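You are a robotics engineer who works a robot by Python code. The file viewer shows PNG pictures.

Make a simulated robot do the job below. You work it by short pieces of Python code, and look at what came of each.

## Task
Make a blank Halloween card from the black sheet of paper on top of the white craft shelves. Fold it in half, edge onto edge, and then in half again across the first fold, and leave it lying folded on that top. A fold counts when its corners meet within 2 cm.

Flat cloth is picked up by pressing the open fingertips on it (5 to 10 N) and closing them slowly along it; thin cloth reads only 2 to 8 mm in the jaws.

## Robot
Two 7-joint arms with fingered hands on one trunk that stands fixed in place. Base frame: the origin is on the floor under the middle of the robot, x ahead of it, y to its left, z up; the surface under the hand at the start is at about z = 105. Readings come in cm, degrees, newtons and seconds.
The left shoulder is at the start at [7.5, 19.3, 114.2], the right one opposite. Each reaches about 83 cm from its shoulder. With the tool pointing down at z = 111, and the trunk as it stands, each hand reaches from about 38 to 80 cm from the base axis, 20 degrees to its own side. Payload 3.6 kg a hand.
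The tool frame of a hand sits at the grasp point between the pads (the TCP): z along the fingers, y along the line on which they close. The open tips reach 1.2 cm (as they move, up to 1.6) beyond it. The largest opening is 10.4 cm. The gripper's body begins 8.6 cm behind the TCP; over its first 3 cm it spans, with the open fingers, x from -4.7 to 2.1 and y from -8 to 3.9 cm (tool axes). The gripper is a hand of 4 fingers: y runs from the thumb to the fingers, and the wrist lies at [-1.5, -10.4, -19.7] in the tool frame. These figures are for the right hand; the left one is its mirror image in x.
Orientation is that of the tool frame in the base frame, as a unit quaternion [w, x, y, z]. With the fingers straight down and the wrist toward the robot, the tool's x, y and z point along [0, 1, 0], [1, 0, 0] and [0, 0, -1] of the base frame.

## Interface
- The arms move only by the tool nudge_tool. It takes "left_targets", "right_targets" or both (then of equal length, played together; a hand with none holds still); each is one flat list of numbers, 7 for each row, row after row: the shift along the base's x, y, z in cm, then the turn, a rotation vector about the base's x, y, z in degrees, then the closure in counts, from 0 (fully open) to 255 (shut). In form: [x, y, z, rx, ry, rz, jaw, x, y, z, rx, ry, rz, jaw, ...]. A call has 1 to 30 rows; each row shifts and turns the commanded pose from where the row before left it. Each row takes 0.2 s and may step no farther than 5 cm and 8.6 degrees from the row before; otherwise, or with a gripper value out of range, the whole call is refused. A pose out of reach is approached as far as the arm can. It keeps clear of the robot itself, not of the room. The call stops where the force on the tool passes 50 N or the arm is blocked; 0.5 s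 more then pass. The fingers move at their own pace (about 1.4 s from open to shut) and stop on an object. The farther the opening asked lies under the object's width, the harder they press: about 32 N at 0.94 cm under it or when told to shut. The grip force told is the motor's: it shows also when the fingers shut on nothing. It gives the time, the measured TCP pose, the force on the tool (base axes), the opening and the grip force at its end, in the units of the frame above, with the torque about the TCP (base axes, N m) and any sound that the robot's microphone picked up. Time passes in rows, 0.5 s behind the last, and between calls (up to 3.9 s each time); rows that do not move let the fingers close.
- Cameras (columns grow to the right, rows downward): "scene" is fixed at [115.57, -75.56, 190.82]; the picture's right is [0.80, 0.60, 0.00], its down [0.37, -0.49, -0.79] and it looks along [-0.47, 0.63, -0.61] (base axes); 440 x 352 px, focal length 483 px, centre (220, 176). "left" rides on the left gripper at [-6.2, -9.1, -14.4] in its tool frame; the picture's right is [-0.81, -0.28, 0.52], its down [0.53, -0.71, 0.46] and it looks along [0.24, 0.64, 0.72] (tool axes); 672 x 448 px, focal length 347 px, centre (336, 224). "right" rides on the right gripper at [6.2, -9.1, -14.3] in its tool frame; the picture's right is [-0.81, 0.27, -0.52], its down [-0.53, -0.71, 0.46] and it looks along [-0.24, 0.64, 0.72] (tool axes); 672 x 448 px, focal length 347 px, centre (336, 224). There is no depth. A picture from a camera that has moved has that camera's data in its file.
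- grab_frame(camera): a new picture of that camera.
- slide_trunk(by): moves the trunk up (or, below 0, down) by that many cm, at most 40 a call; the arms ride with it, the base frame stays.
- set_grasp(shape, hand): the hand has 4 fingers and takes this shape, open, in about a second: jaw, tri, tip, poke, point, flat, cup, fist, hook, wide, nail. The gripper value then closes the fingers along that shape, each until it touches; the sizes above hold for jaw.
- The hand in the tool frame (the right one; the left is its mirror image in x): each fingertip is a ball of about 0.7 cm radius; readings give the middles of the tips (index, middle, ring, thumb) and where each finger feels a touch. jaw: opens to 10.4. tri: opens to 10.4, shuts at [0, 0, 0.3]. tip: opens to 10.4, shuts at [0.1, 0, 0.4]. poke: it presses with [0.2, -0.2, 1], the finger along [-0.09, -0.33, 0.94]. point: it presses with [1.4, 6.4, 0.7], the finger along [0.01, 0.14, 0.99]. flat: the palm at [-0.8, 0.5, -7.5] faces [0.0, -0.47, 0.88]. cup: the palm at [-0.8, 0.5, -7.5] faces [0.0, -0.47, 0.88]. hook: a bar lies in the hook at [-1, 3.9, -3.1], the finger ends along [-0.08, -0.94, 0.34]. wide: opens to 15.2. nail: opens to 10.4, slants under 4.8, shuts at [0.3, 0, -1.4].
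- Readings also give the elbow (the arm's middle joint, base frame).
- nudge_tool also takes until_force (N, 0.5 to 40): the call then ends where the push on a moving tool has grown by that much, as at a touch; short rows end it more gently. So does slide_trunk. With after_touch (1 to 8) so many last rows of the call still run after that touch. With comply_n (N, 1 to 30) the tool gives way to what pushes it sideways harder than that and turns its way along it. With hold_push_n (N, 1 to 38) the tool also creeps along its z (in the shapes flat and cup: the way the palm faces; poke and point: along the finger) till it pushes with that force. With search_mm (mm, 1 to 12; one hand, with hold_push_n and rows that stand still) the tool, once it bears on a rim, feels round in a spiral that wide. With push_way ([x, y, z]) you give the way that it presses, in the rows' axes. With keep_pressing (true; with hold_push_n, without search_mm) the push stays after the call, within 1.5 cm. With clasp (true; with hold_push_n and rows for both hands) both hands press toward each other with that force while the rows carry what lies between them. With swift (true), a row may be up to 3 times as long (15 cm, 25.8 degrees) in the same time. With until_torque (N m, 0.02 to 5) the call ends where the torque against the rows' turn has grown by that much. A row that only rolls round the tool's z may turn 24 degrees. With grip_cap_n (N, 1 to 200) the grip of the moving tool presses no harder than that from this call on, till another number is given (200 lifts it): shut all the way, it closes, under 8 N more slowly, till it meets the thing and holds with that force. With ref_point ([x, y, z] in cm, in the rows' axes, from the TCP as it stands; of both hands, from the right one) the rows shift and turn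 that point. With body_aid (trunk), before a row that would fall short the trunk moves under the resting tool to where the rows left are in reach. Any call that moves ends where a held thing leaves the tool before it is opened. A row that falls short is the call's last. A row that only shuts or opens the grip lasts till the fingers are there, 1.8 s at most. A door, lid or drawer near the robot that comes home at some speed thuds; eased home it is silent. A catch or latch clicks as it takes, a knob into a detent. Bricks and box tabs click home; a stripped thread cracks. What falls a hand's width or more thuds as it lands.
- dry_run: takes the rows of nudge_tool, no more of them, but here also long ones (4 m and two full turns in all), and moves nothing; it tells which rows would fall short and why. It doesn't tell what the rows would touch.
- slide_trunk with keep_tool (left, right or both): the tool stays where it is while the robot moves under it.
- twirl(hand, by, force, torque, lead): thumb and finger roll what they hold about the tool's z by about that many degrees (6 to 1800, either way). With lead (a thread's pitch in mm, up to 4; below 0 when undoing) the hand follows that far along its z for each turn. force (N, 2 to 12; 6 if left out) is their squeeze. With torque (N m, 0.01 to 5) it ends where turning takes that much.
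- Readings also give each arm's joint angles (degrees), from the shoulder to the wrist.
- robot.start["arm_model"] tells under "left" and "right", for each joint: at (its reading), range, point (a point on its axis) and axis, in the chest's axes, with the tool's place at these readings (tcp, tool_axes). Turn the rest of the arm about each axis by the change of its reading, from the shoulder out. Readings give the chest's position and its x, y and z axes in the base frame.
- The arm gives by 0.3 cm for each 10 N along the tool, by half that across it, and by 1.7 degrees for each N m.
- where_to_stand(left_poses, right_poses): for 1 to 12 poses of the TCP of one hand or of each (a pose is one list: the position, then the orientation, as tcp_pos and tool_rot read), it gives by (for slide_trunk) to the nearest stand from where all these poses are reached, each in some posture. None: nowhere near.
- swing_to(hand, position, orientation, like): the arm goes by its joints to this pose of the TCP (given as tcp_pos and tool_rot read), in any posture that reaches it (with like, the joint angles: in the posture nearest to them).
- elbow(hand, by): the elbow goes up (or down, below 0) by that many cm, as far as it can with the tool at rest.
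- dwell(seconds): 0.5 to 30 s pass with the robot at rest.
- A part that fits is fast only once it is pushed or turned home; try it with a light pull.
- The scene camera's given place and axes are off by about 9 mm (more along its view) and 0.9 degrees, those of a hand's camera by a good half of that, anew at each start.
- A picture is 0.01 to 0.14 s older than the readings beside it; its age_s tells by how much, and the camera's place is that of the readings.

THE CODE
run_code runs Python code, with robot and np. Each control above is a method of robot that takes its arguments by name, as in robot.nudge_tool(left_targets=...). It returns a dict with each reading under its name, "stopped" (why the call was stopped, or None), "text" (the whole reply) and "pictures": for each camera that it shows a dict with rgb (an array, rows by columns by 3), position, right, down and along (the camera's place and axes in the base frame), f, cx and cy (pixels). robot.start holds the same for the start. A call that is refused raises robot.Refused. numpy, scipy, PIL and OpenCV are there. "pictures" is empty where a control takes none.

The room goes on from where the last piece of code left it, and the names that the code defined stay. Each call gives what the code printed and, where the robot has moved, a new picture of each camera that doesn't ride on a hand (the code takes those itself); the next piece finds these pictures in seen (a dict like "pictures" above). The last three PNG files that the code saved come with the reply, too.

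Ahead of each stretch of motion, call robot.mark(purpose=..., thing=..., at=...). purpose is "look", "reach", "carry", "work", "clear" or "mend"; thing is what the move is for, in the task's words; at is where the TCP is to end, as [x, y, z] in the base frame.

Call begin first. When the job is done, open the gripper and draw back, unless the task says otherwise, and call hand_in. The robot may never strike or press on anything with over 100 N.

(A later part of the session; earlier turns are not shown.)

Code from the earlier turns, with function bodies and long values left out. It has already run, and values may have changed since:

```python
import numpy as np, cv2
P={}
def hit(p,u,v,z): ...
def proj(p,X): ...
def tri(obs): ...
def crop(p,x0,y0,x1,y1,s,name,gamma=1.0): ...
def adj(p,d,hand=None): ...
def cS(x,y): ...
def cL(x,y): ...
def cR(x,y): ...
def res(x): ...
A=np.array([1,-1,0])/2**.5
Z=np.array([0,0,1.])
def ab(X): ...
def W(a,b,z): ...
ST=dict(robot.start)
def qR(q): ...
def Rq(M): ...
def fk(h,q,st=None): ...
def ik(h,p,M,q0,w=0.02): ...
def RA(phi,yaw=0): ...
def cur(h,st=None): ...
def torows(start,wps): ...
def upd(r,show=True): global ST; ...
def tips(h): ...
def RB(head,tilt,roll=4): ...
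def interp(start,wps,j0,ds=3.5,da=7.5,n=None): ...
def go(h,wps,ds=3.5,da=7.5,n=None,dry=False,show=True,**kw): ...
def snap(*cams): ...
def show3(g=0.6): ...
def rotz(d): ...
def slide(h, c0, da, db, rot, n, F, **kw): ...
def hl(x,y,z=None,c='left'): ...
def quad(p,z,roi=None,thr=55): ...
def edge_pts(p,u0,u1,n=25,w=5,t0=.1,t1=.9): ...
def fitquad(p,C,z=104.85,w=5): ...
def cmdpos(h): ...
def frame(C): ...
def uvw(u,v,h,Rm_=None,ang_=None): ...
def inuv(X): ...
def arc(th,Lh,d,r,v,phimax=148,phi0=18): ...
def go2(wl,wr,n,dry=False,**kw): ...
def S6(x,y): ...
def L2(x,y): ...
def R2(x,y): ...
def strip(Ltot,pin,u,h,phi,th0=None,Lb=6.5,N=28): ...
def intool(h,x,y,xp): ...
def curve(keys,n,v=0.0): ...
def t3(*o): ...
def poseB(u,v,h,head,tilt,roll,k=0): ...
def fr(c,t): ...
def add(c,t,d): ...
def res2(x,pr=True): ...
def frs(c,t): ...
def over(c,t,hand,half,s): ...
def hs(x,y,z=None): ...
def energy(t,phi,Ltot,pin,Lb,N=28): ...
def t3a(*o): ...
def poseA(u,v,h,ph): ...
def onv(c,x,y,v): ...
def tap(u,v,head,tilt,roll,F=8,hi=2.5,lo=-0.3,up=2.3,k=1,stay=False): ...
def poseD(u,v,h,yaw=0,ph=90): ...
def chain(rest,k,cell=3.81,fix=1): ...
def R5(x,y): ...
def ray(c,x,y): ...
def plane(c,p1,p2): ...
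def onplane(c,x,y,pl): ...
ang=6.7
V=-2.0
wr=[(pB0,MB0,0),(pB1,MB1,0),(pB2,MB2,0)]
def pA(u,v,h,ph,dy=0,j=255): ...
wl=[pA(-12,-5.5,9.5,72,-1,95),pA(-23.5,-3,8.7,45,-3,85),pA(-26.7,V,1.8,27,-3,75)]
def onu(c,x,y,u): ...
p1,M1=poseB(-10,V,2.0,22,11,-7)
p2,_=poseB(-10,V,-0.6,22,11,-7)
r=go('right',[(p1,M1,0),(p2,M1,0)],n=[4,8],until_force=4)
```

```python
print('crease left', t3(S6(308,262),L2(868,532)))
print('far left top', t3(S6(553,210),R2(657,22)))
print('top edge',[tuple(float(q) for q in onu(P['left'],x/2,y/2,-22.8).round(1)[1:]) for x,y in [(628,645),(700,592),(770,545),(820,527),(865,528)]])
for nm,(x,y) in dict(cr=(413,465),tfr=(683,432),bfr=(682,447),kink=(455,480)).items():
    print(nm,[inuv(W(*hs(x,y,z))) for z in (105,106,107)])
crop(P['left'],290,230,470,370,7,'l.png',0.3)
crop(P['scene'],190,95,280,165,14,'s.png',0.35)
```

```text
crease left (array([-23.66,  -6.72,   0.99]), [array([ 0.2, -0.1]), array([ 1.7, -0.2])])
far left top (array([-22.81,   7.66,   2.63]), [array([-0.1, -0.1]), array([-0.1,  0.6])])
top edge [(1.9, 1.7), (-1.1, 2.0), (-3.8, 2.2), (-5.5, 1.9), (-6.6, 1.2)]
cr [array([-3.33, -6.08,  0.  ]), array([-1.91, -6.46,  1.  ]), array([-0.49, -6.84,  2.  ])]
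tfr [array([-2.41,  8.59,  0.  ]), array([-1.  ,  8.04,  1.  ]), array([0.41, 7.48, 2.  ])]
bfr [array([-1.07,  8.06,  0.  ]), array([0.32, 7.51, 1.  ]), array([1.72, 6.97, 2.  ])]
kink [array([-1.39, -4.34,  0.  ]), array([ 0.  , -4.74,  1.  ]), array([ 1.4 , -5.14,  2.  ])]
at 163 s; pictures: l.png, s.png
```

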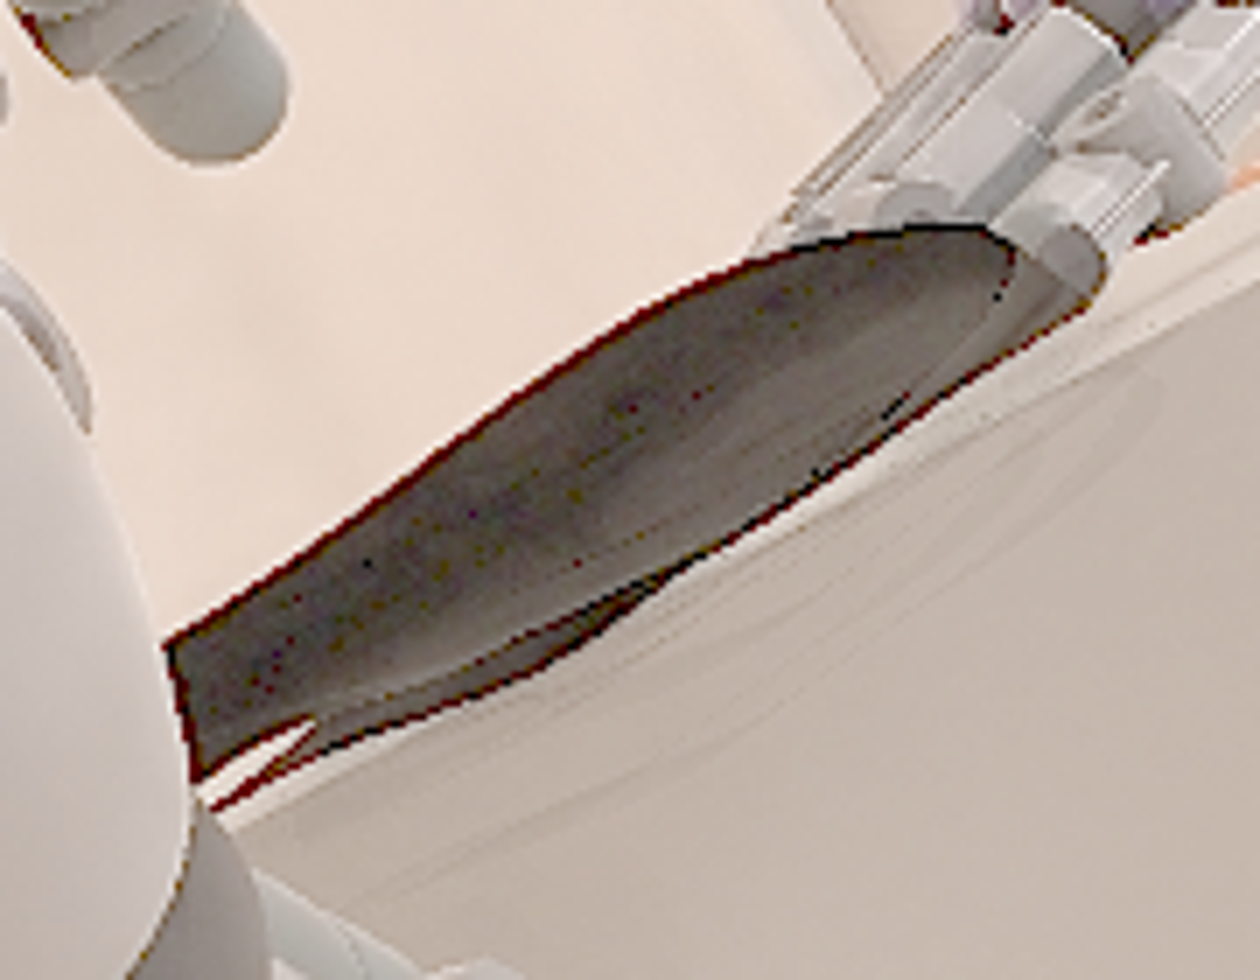

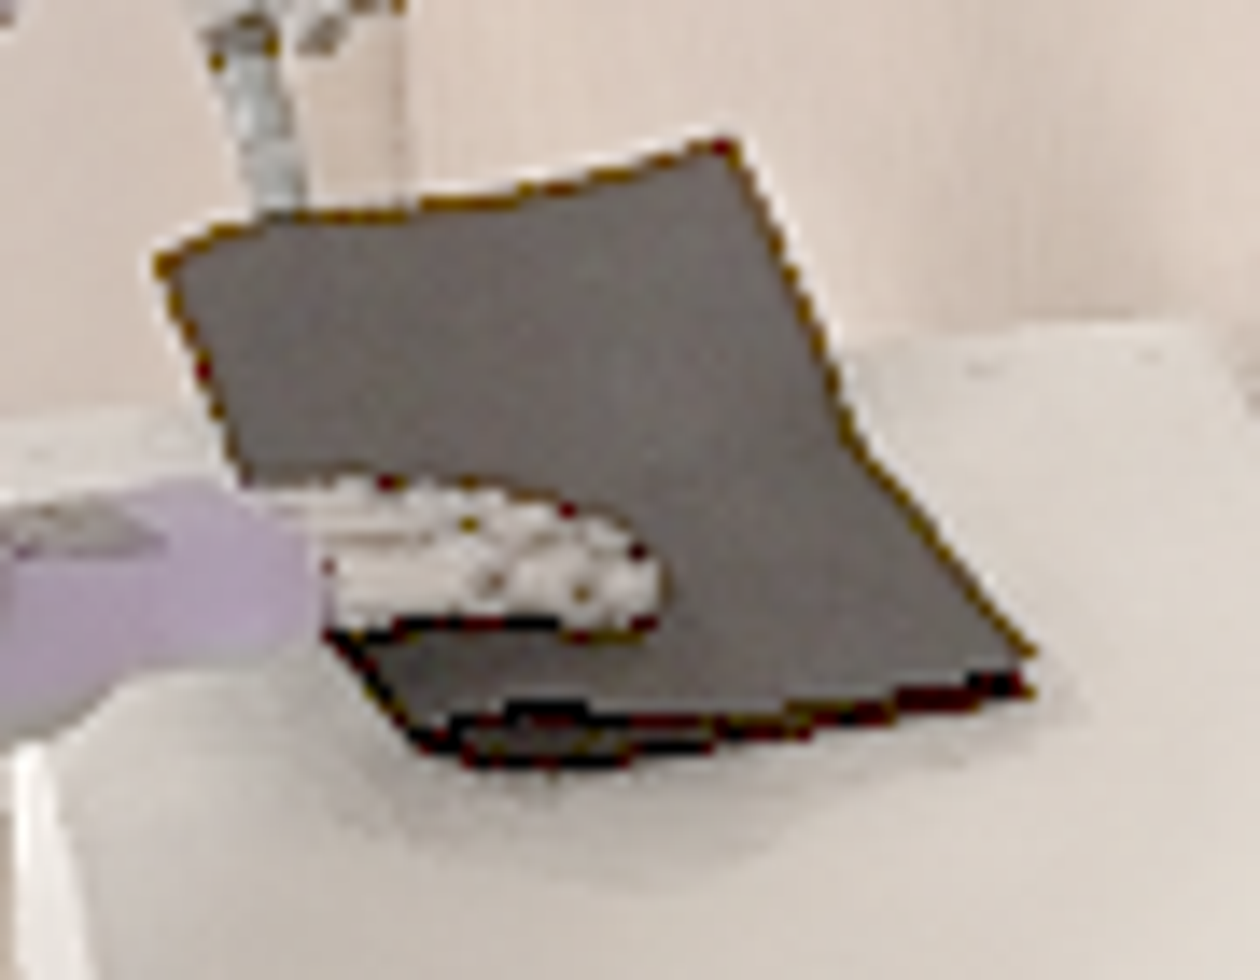

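```python
Rm=ab(uvw(-0.5,0.3,0))[:2];ang=4.6;V=-2.2
print(Rm,[inuv(W(*t)) for t in tips('right')])
w=[pA(-22.5,V,1.0,21,-1,95),pA(-19.9,V,0.7,20,-1,125)]
robot.mark(purpose='reach',thing='black sheet of paper',at=[float(v) for v in w[-1][0]])
r=go('left',w+[(w[-1][0],w[-1][1],255)],n=[2,2,1],grip_cap_n=4)
print([inuv(W(*t)) for t in tips('left')], r['text'].split('left_touch')[1][:80] if 'left_touch' in r['text'] else None)
show3(0.4)
```

```text
[12.27 53.28] [array([-9.72, -2.34,  0.63]), array([-8.03, -0.41,  0.66]), array([-5.6 , -0.47,  0.96]), array([-10.63,  -7.59,   1.06])]
t 167.0 stopped: None
left abz [ -7.83  49.6  105.78] F [ 0.49  0.21 -0.2 ] gap 0.0 grip 4.1 q [162.2, 144.1, -114.5, 109.8, 162.6, -68.9, -81.5]
right abz [  8.6   43.47 100.46] F [-0.57 -1.27  4.4 ] gap 0.0 grip 0.2 q [123.2, 4.3, -89.4, 113.9, -130.7, 51.1, -131.2]
[array([-19.76,  -2.23,   0.93]), array([-24.9 ,  -1.14,   2.13]), array([-25.85,   0.56,   2.02]), array([-20.17,  -1.93,  -0.37])] None
at 167 s; pictures: scene, s.png, l.png, r.png
```

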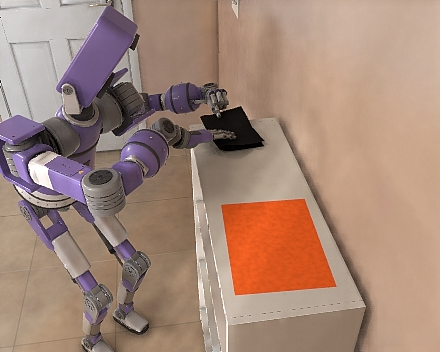

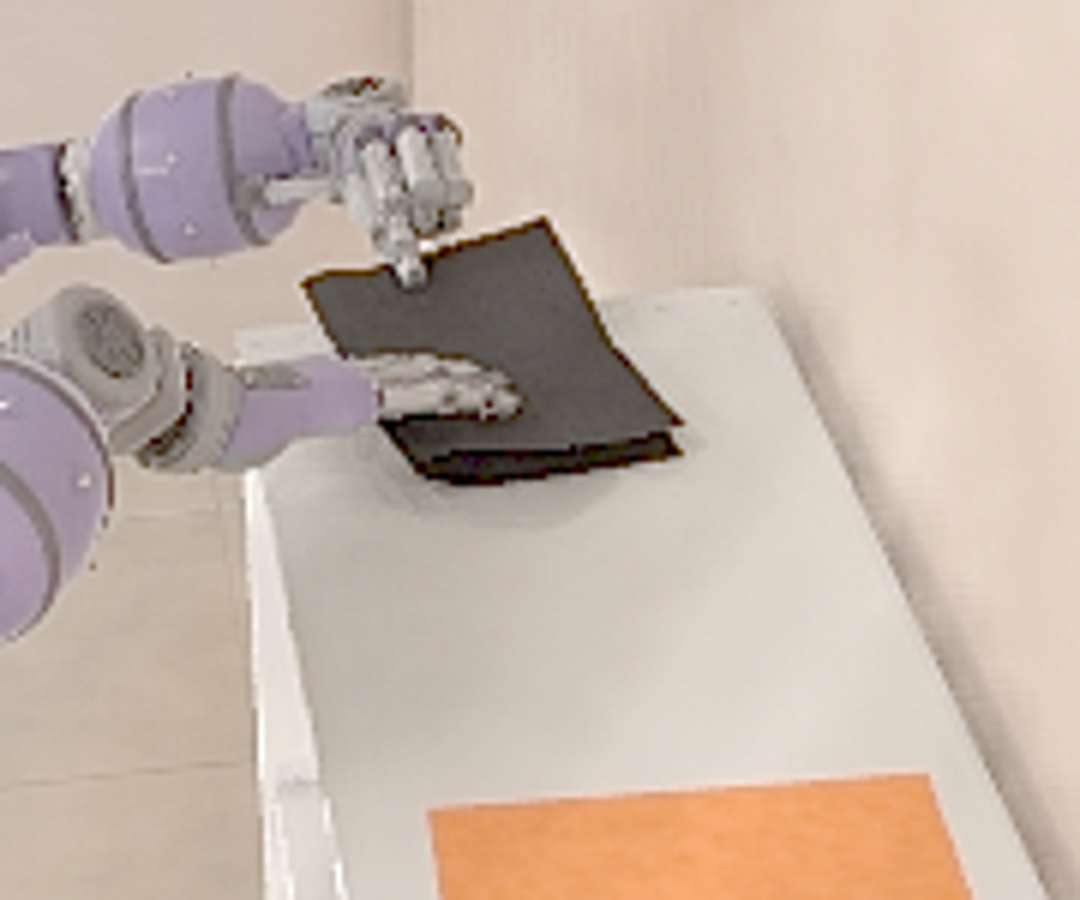

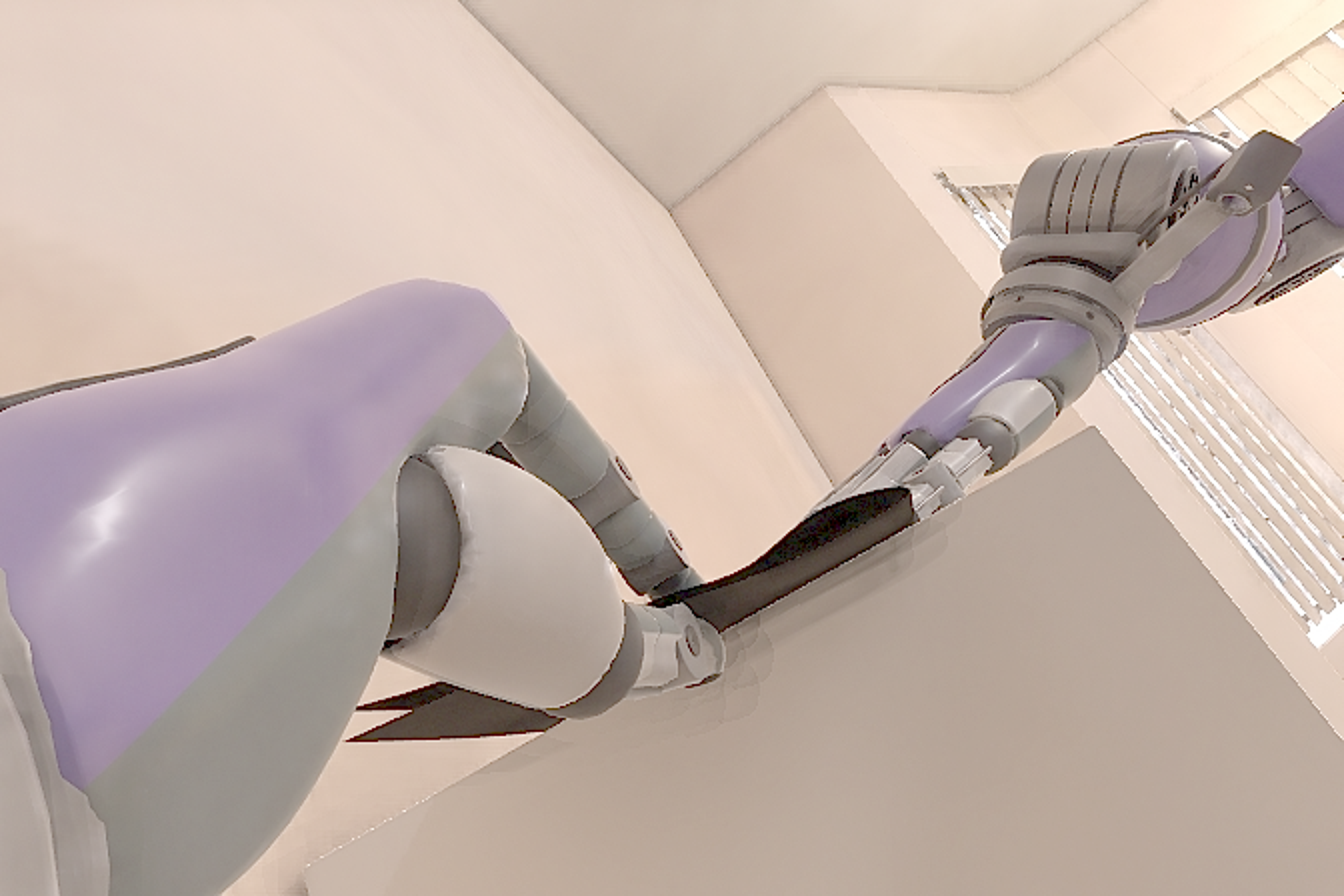

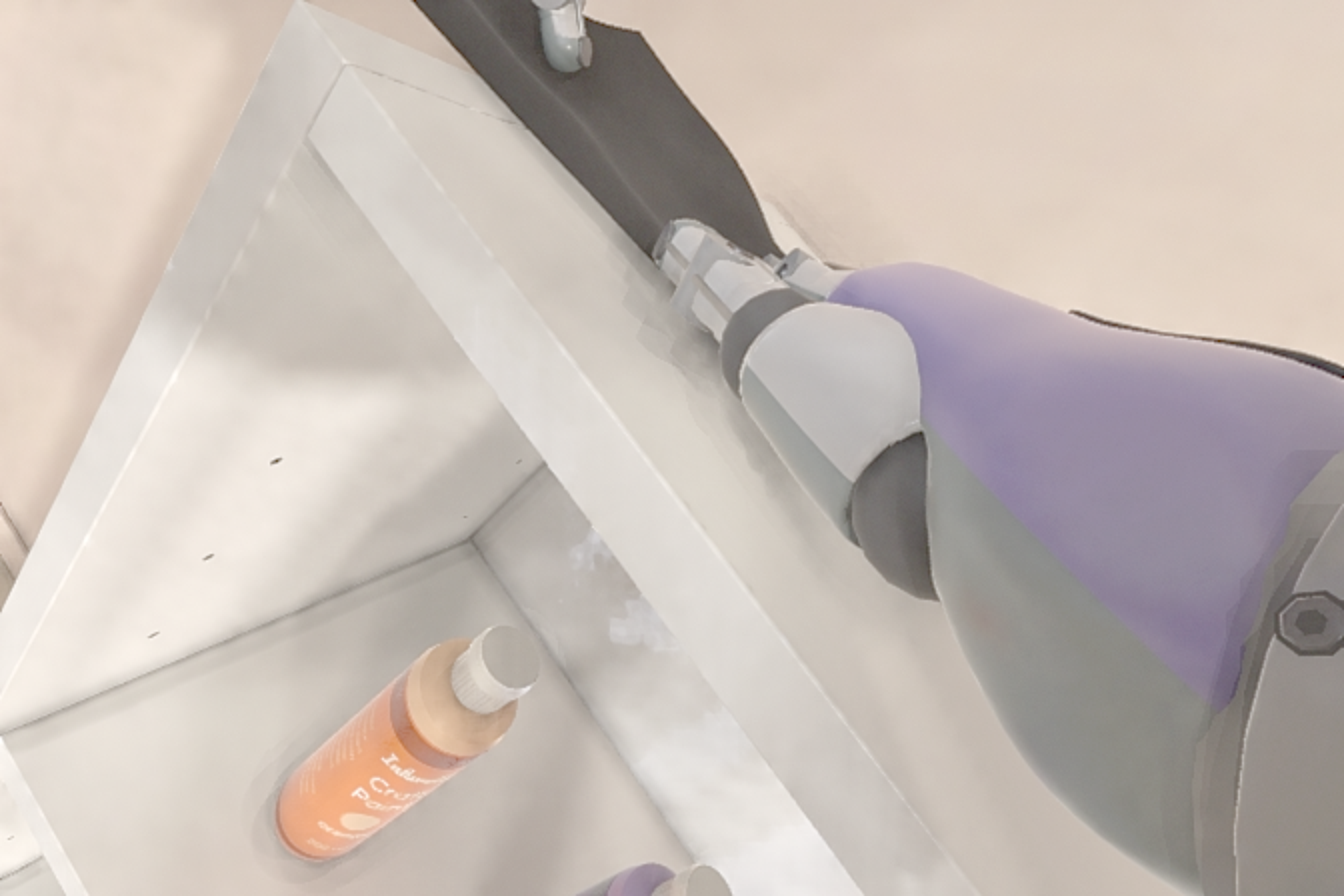

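```python
ft=np.array(ST['left_fingertips']);TIPA=(ft[0]+ft[3])/2;print(TIPA)
V=-2.1;UH=-11.45
def arcA(phis,Rs,pits,v=None,dy=-1):
    return [pA(UH-R*np.cos(np.radians(f)),V if v is None else v,0.1+R*np.sin(np.radians(f)),ph,dy) for f,R,ph in zip(phis,Rs,pits)]
phis=np.arange(8,81,6.5);Rs=np.interp(phis,[0,40,80],[8.5,8.3,8.1]);pits=np.interp(phis,[0,45,80],[20,50,82])
w=arcA(phis,Rs,pits)
go('left',w,n=[1]*len(w),dry=True)
robot.mark(purpose='work',thing='black sheet of paper',at=[float(v) for v in pA(-3,V,1.5,145)[0]])
r=go('left',w,n=[1]*len(w))
print([inuv(W(*t)) for t in tips('left')])
show3(0.4)
```

```text
[-0.02 -0.35  0.51]
12 every row is in reach
left fingertips at the last pose, as now bent (base frame): [[35.4, 35.3, 113.3], [35.1, 37.0, 118.5], [35.8, 38.6, 119.3], [34.6, 36.4, 113.1]]
t 170.1 stopped: None
left abz [ -0.32  50.4  113.74] F [-0.14 -0.14  1.7 ] gap 0.0 grip 4.4 q [120.0, 103.4, -54.9, 115.9, 124.3, -78.9, -20.7]
right abz [  8.61  43.54 100.45] F [0.42 1.13 5.  ] gap 9.6 grip 0.1 q [123.3, 4.2, -89.4, 113.7, -130.5, 51.2, -131.2]
[array([-12.35,  -2.02,   8.34]), array([-13.89,  -0.93,  14.11]), array([-14.22,   0.73,  14.78]), array([-13.81,  -1.79,   8.14])]
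at 170 s; pictures: scene, s.png, l.png, r.png
```

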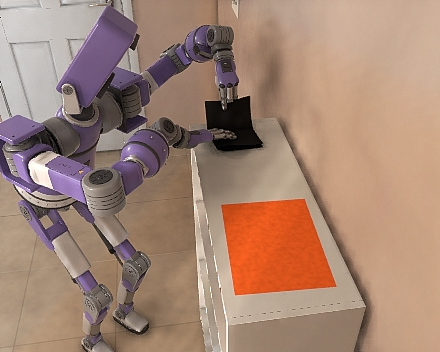

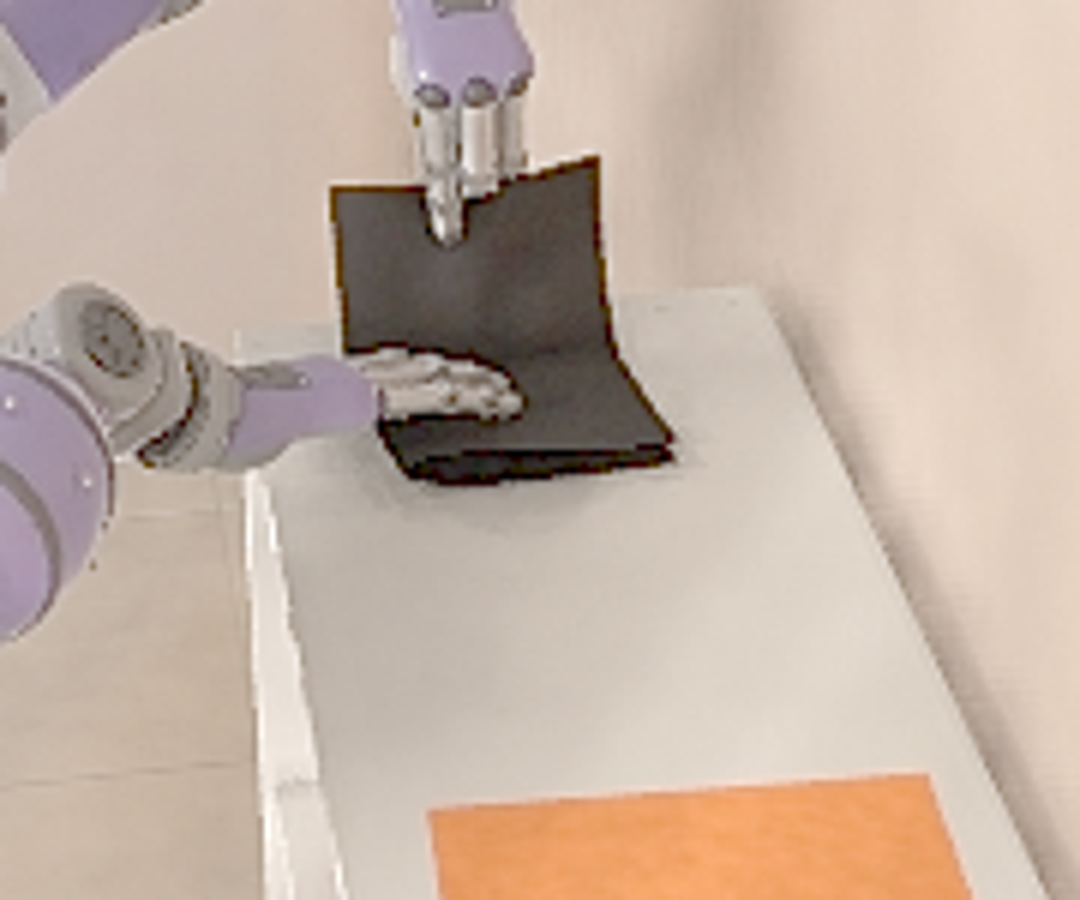

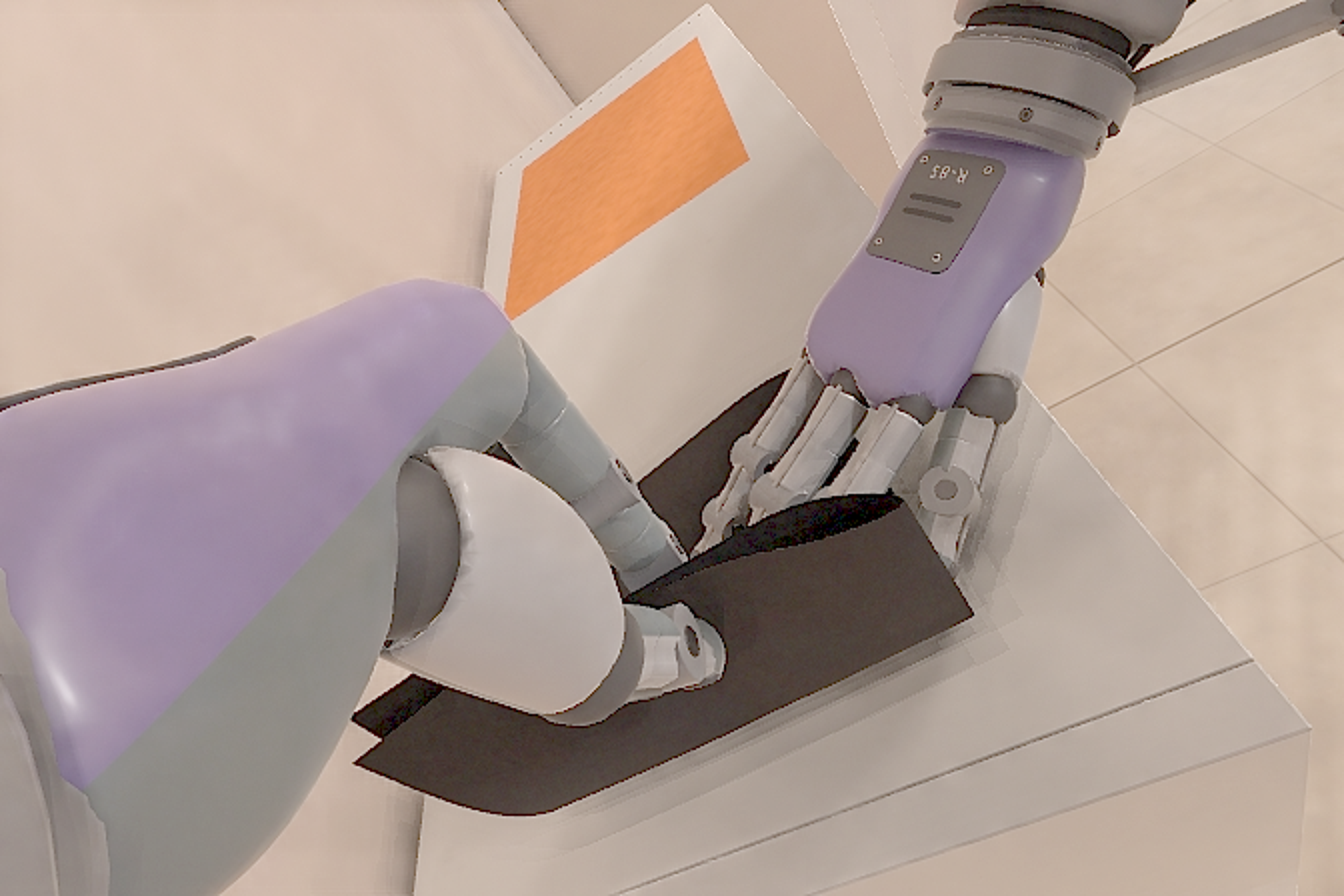

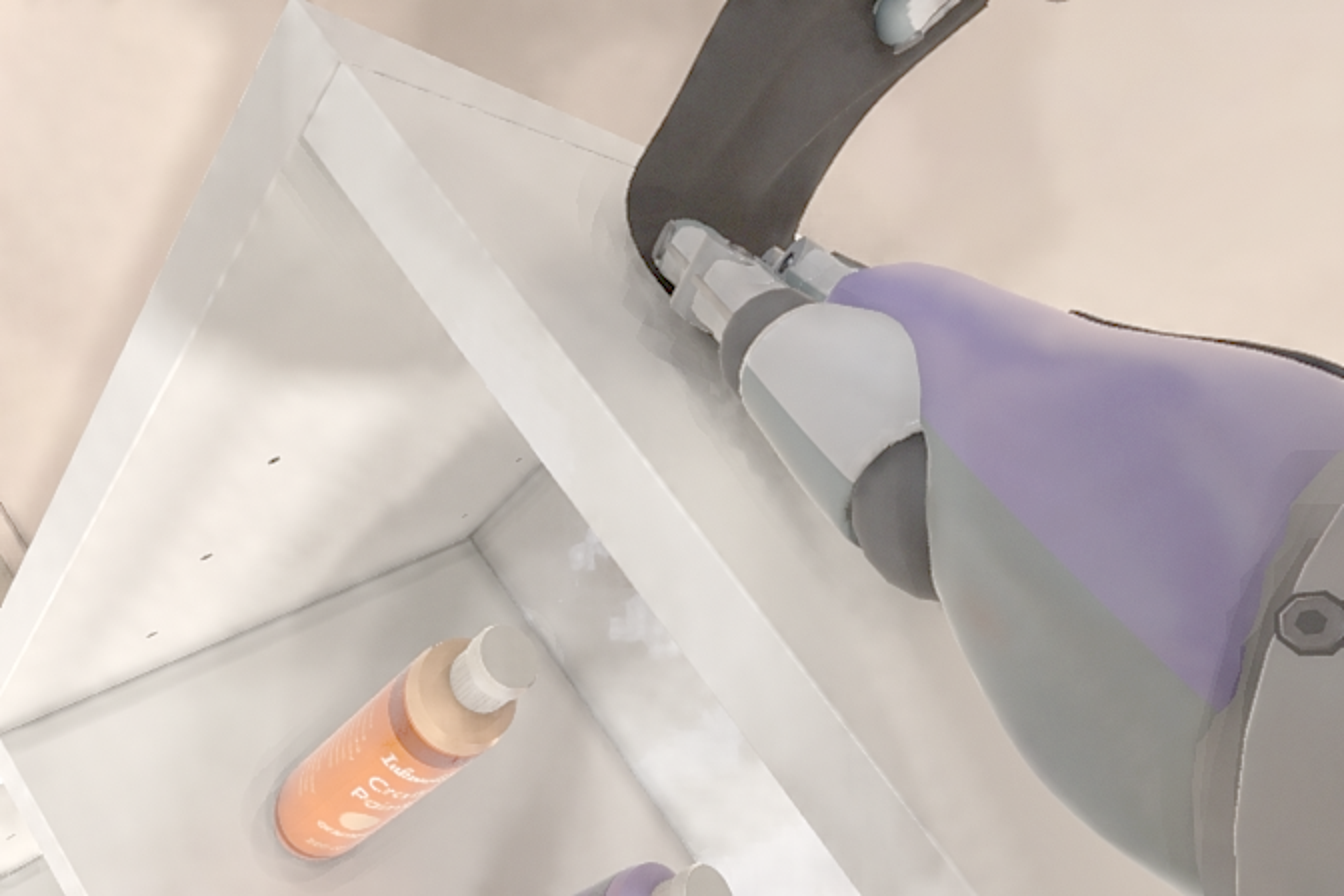

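```python
print('flap near', t3(S6(331,187),L2(897,492)))
print('flap far inner', t3(S6(599,156),L2(352,719)))
for nm,(x,y) in dict(cr=(403,468),tfr=(675,440),bfr=(676,459),kink=(450,484),hingefar=(615,352)).items():
    print(nm,[inuv(W(*hs(x,y,z))) for z in (105,106,107)])
print('near edge', [inuv(onv(P['right'],x/2,y/2,-7.6)) if False else onv(P['right'],x/2,y/2,-7.6) for x,y in [(724,2),(670,112),(630,190),(633,240),(668,290)]])
print('hinge near L', t3(L2(974,614),R2(628,200)))
print('outer far', [inuv(W(*hl(x,y,z))) for x,y,z in [(354,763,116),(550,812,105.2),(550,812,106)]])
```

```text
flap near (array([-14.6 ,  -7.98,  10.27]), [array([ 0.4, -0.1]), array([ 3.1, -1.2])])
flap far inner (array([-12.85,   6.34,  11.31]), [array([ 0.2, -0.4]), array([ 3.1, -0.7])])
cr [array([-2.45, -7.06,  0.  ]), array([-1.02, -7.38,  1.  ]), array([ 0.42, -7.7 ,  2.  ])]
tfr [array([-1.58,  7.57,  0.  ]), array([-0.16,  7.08,  1.  ]), array([1.26, 6.59, 2.  ])]
bfr [array([0.15, 7.09, 0.  ]), array([1.55, 6.6 , 1.  ]), array([2.95, 6.11, 2.  ])]
kink [array([-0.43, -5.01,  0.  ]), array([ 0.98, -5.36,  1.  ]), array([ 2.39, -5.7 ,  2.  ])]
hingefar [array([-10.77,   6.94,   0.  ]), array([-9.24,  6.46,  1.  ]), array([-7.71,  5.98,  2.  ])]
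Traceback (most recent call last):
  File "code98", line 5, in <module>
    print('near edge', [inuv(onv(P['right'],x/2,y/2,-7.6)) if False else onv(P['right'],x/2,y/2,-7.6) for x,y in [(724,2),(670,112),(630,190),(633,240),(668,290)]])
                                                                         ~~~^^^^^^^^^^^^^^^^^^^^^^^^^
  File "code57", line 7, in onv
    o,d=ray(P[c],x/2,y/2);o2=inuv(o);d2=inuv(o+d)-o2;return o2+d2*(v-o2[1])/d2[1]
            ~^^^
TypeError: unhashable type: 'dict'
at 170 s; pictures: none, as the robot has not moved
```

```python
print('near edge', [onv('right',x,y,-8.1) for x,y in [(724,2),(670,112),(630,190),(633,240),(668,290)]])
print('hinge near L', t3(L2(974,614),R2(628,200)))
print('outer far', [inuv(W(*hl(x,y,z))) for x,y,z in [(354,763,116),(550,812,105.2),(550,812,106)]])
print([inuv(W(*t)) for t in tips('right')])
phis=np.arange(86,123,6.);Rs=np.interp(phis,[80,122],[8.1,8.0]);pits=np.interp(phis,[80,122],[82,122])
w=arcA(phis,Rs,pits)
go('left',w,n=[1]*len(w),dry=True)
```

```text
near edge [array([-13.67,  -8.1 ,   5.38]), array([-13.05,  -8.1 ,   3.07]), array([-12.6 ,  -8.1 ,   1.21]), array([-11.73,  -8.1 ,   0.46]), array([-10.26,  -8.1 ,   0.32])]
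hinge near L (array([-12.69,  -7.7 ,   0.87]), [array([-0.8, -0.5]), array([-1. , -0.3])])
outer far [array([-13.8 ,   6.67,  11.  ]), array([-11.46,   9.39,   0.2 ]), array([-11.9 ,   8.75,   1.  ])]
[array([-9.47, -2.55,  0.66]), array([-7.83, -0.6 ,  0.79]), array([-5.41, -0.61,  1.09]), array([-10.43,  -7.73,   1.19])]
7 every row is in reach
left fingertips at the last pose, as now bent (base frame): [[39.7, 31.4, 111.5], [42.4, 30.5, 116.9], [43.6, 31.6, 117.6], [39.0, 32.4, 112.3]]
at 170 s; pictures: scene
```

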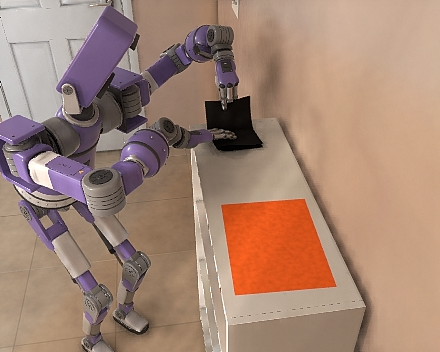

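```python
UH=-11.6
phis=np.arange(86,129,6.);Rs=np.interp(phis,[80,128],[8.2,7.9]);pits=np.interp(phis,[80,128],[82,128])
w=arcA(phis,Rs,pits,v=-2.35,dy=-2)
r=go('left',w,n=[1]*len(w))
print([inuv(W(*t)) for t in tips('left')])
show3(0.4)
```

```text
t 172.3 stopped: None
left abz [  6.39  50.25 111.37] F [0.71 0.14 0.4 ] gap 0.0 grip 3.8 q [136.7, 62.0, -78.0, 101.8, 105.3, -115.7, 1.5]
right abz [  8.58  43.53 100.41] F [0.28 0.71 5.2 ] gap 9.6 grip 0.1 q [121.8, 4.2, -89.9, 113.6, -131.8, 51.0, -131.1]
[array([-6.11, -2.71,  5.79]), array([-2.92, -1.7 , 10.86]), array([-2.61, -0.05, 11.56]), array([-7.11, -2.41,  6.63])]
at 172 s; pictures: scene, s.png, l.png, r.png
```

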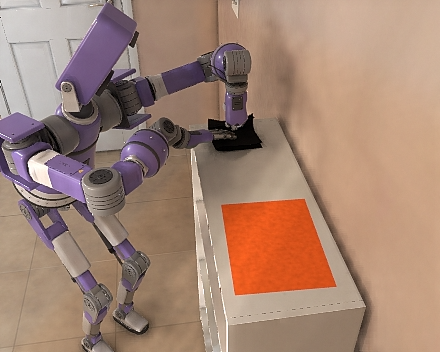

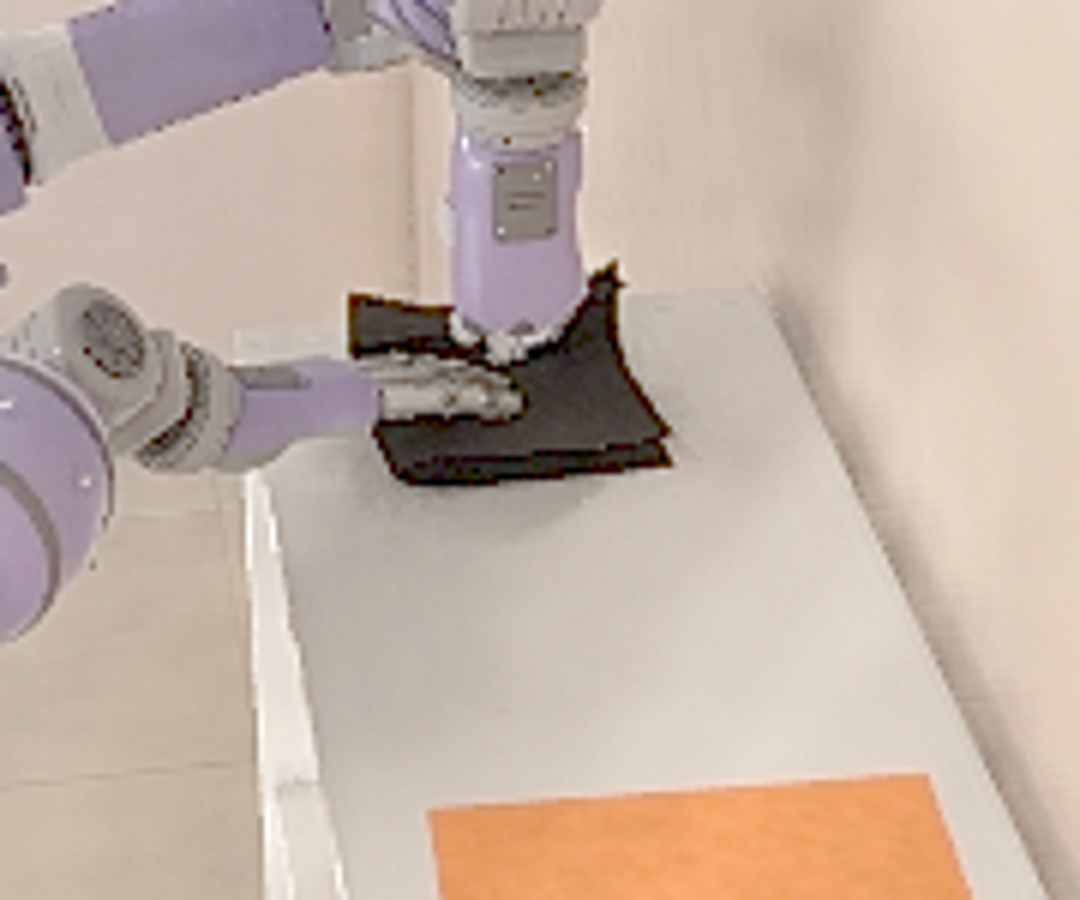

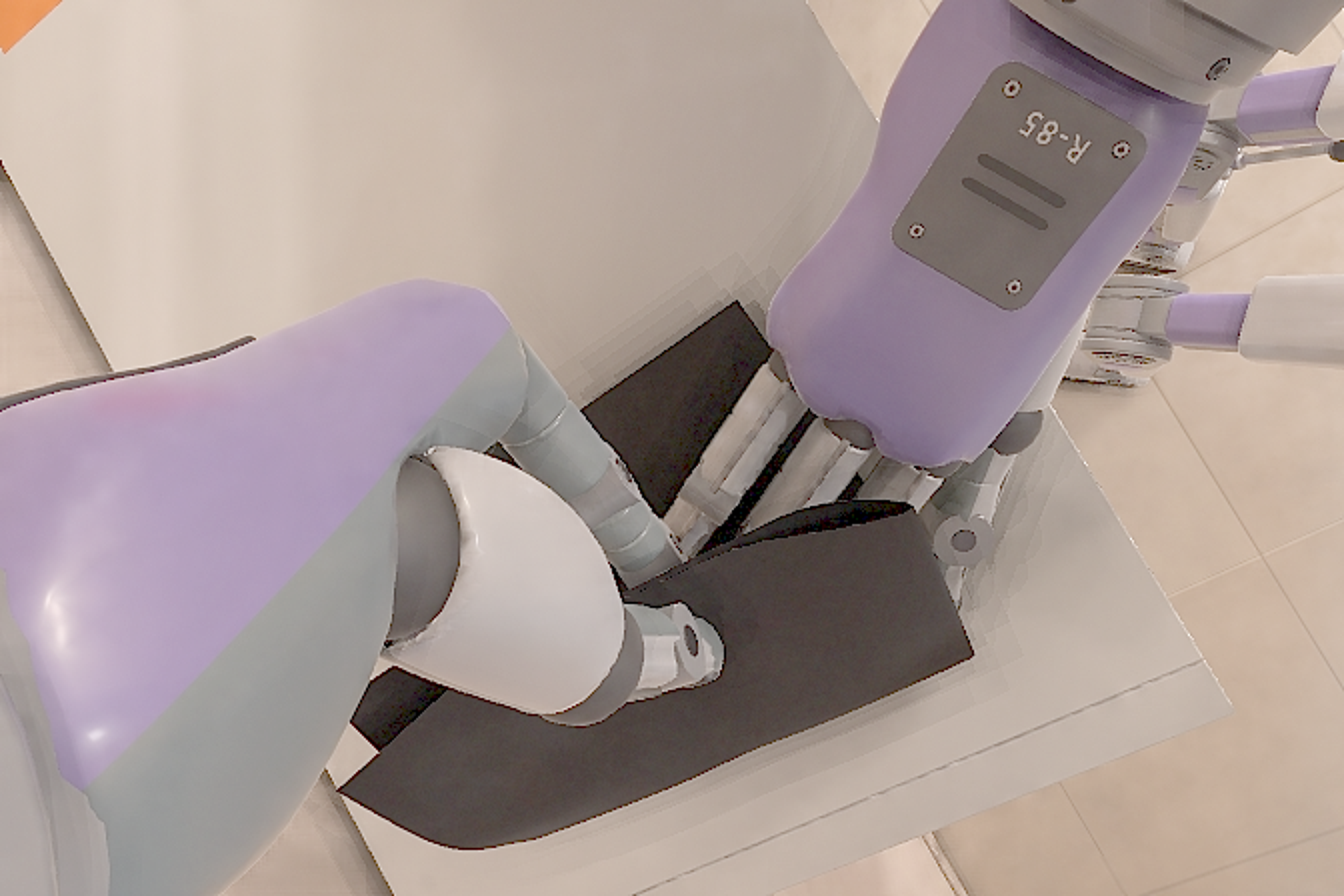

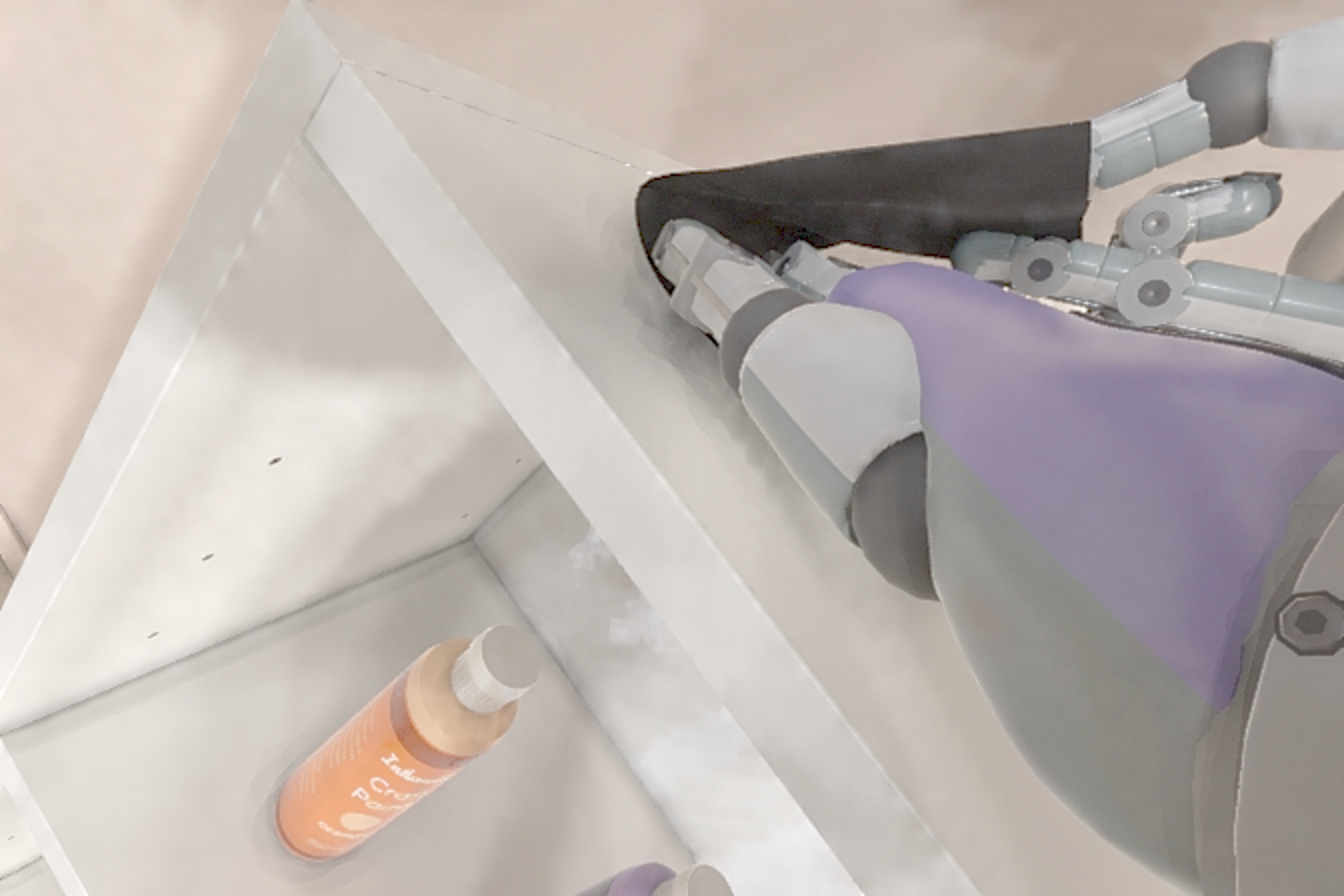

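```python
print('flap near', t3(S6(350,296),L2(912,505),R2(1090,122)))
print('flap far inner', t3(S6(622,282),L2(349,721)),'outer',t3(S6(615,260),L2(339,791)))
print('base near right', t3(S6(396,470),L2(737,301)))
for nm,(x,y) in dict(tfr=(668,432),bfr=(672,464),hingefar=(620,355)).items():
    print(nm,[inuv(W(*hs(x,y,z))) for z in (105,106,107)])
print('near edge', [onv('right',x,y,-8.1) for x,y in [(1090,122),(900,145),(760,163),(660,175),(637,205),(645,255),(668,290),(715,345)]])
print('hinge near', t3(L2(974,654),R2(640,190)))
print([inuv(W(*t)) for t in tips('right')])
print(inuv(P['left']['position']),inuv(P['right']['position']))
```

```text
flap near (array([-6.7 , -8.66,  8.35]), [array([ 0.4, -0.4]), array([ 3.5, -2.8]), array([-2.6,  2.7])])
flap far inner (array([-3.79,  5.1 ,  8.97]), [array([ 0.4, -0.6]), array([ 3.9, -3.8])]) outer (array([-4.9 ,  5.14,  9.86]), [array([ 0.8, -1.2]), array([ 8.2, -8.9])])
base near right (array([ 0.03, -7.86,  1.66]), [array([ 0.4, -0. ]), array([ 1.8, -0.9])])
tfr [array([-2.4 ,  7.43,  0.  ]), array([-0.97,  6.94,  1.  ]), array([0.46, 6.45, 2.  ])]
bfr [array([0.55, 6.74, 0.  ]), array([1.94, 6.26, 1.  ]), array([3.34, 5.78, 2.  ])]
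hingefar [array([-10.4 ,   7.12,   0.  ]), array([-8.88,  6.64,  1.  ]), array([-7.36,  6.15,  2.  ])]
near edge [array([-6.73, -8.1 ,  8.56]), array([-8.89, -8.1 ,  6.02]), array([-10.76,  -8.1 ,   3.78]), array([-12.31,  -8.1 ,   1.95]), array([-12.27,  -8.1 ,   1.07]), array([-11.3 ,  -8.1 ,   0.42]), array([-10.3 ,  -8.1 ,   0.29]), array([-8.54, -8.1 ,  0.3 ])]
hinge near (array([-12.77,  -7.41,   1.19]), [array([-0.7, -0.6]), array([-0.4, -0.9])])
[array([-9.5 , -2.58,  0.64]), array([-7.85, -0.54,  0.8 ]), array([-5.45, -0.62,  1.06]), array([-10.45,  -7.76,   1.16])]
[-3.93 -8.51 23.1 ] [ -6.18 -23.87   5.6 ]
at 172 s; pictures: none, as the robot has not moved
```

```python
w=[pA(-5.9,-2.2,6.1,132,-2),pA(-5.2,-2.0,5.8,136,-2),pA(-4.6,-1.8,5.4,140,-2)]
go('left',w,n=[1]*3,dry=True)
r=go('left',w,n=[1]*3)
print([inuv(W(*t)) for t in tips('left')])
show3(0.4)
```

```text
3 every row is in reach
left fingertips at the last pose, as now bent (base frame): [[41.9, 30.1, 110.0], [45.7, 28.2, 114.3], [47.0, 29.1, 115.0], [41.5, 30.9, 111.0]]
t 173.4 stopped: None
left abz [  8.5   51.05 110.55] F [-1.13 -0.57  0.2 ] gap 0.0 grip 3.7 q [146.8, 52.4, -97.9, 93.4, 107.1, -115.3, -0.8]
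right abz [  8.62  43.51 100.43] F [ 0.78 -0.21  5.2 ] gap 0.01 grip 0.0 q [122.1, 4.2, -89.7, 113.7, -131.4, 51.1, -131.1]
[array([-4.01, -2.1 ,  4.95]), array([ 0.07, -1.13,  9.34]), array([0.51, 0.5 , 9.99]), array([-4.87, -1.79,  6.01])]
at 173 s; pictures: scene, s.png, l.png, r.png
```

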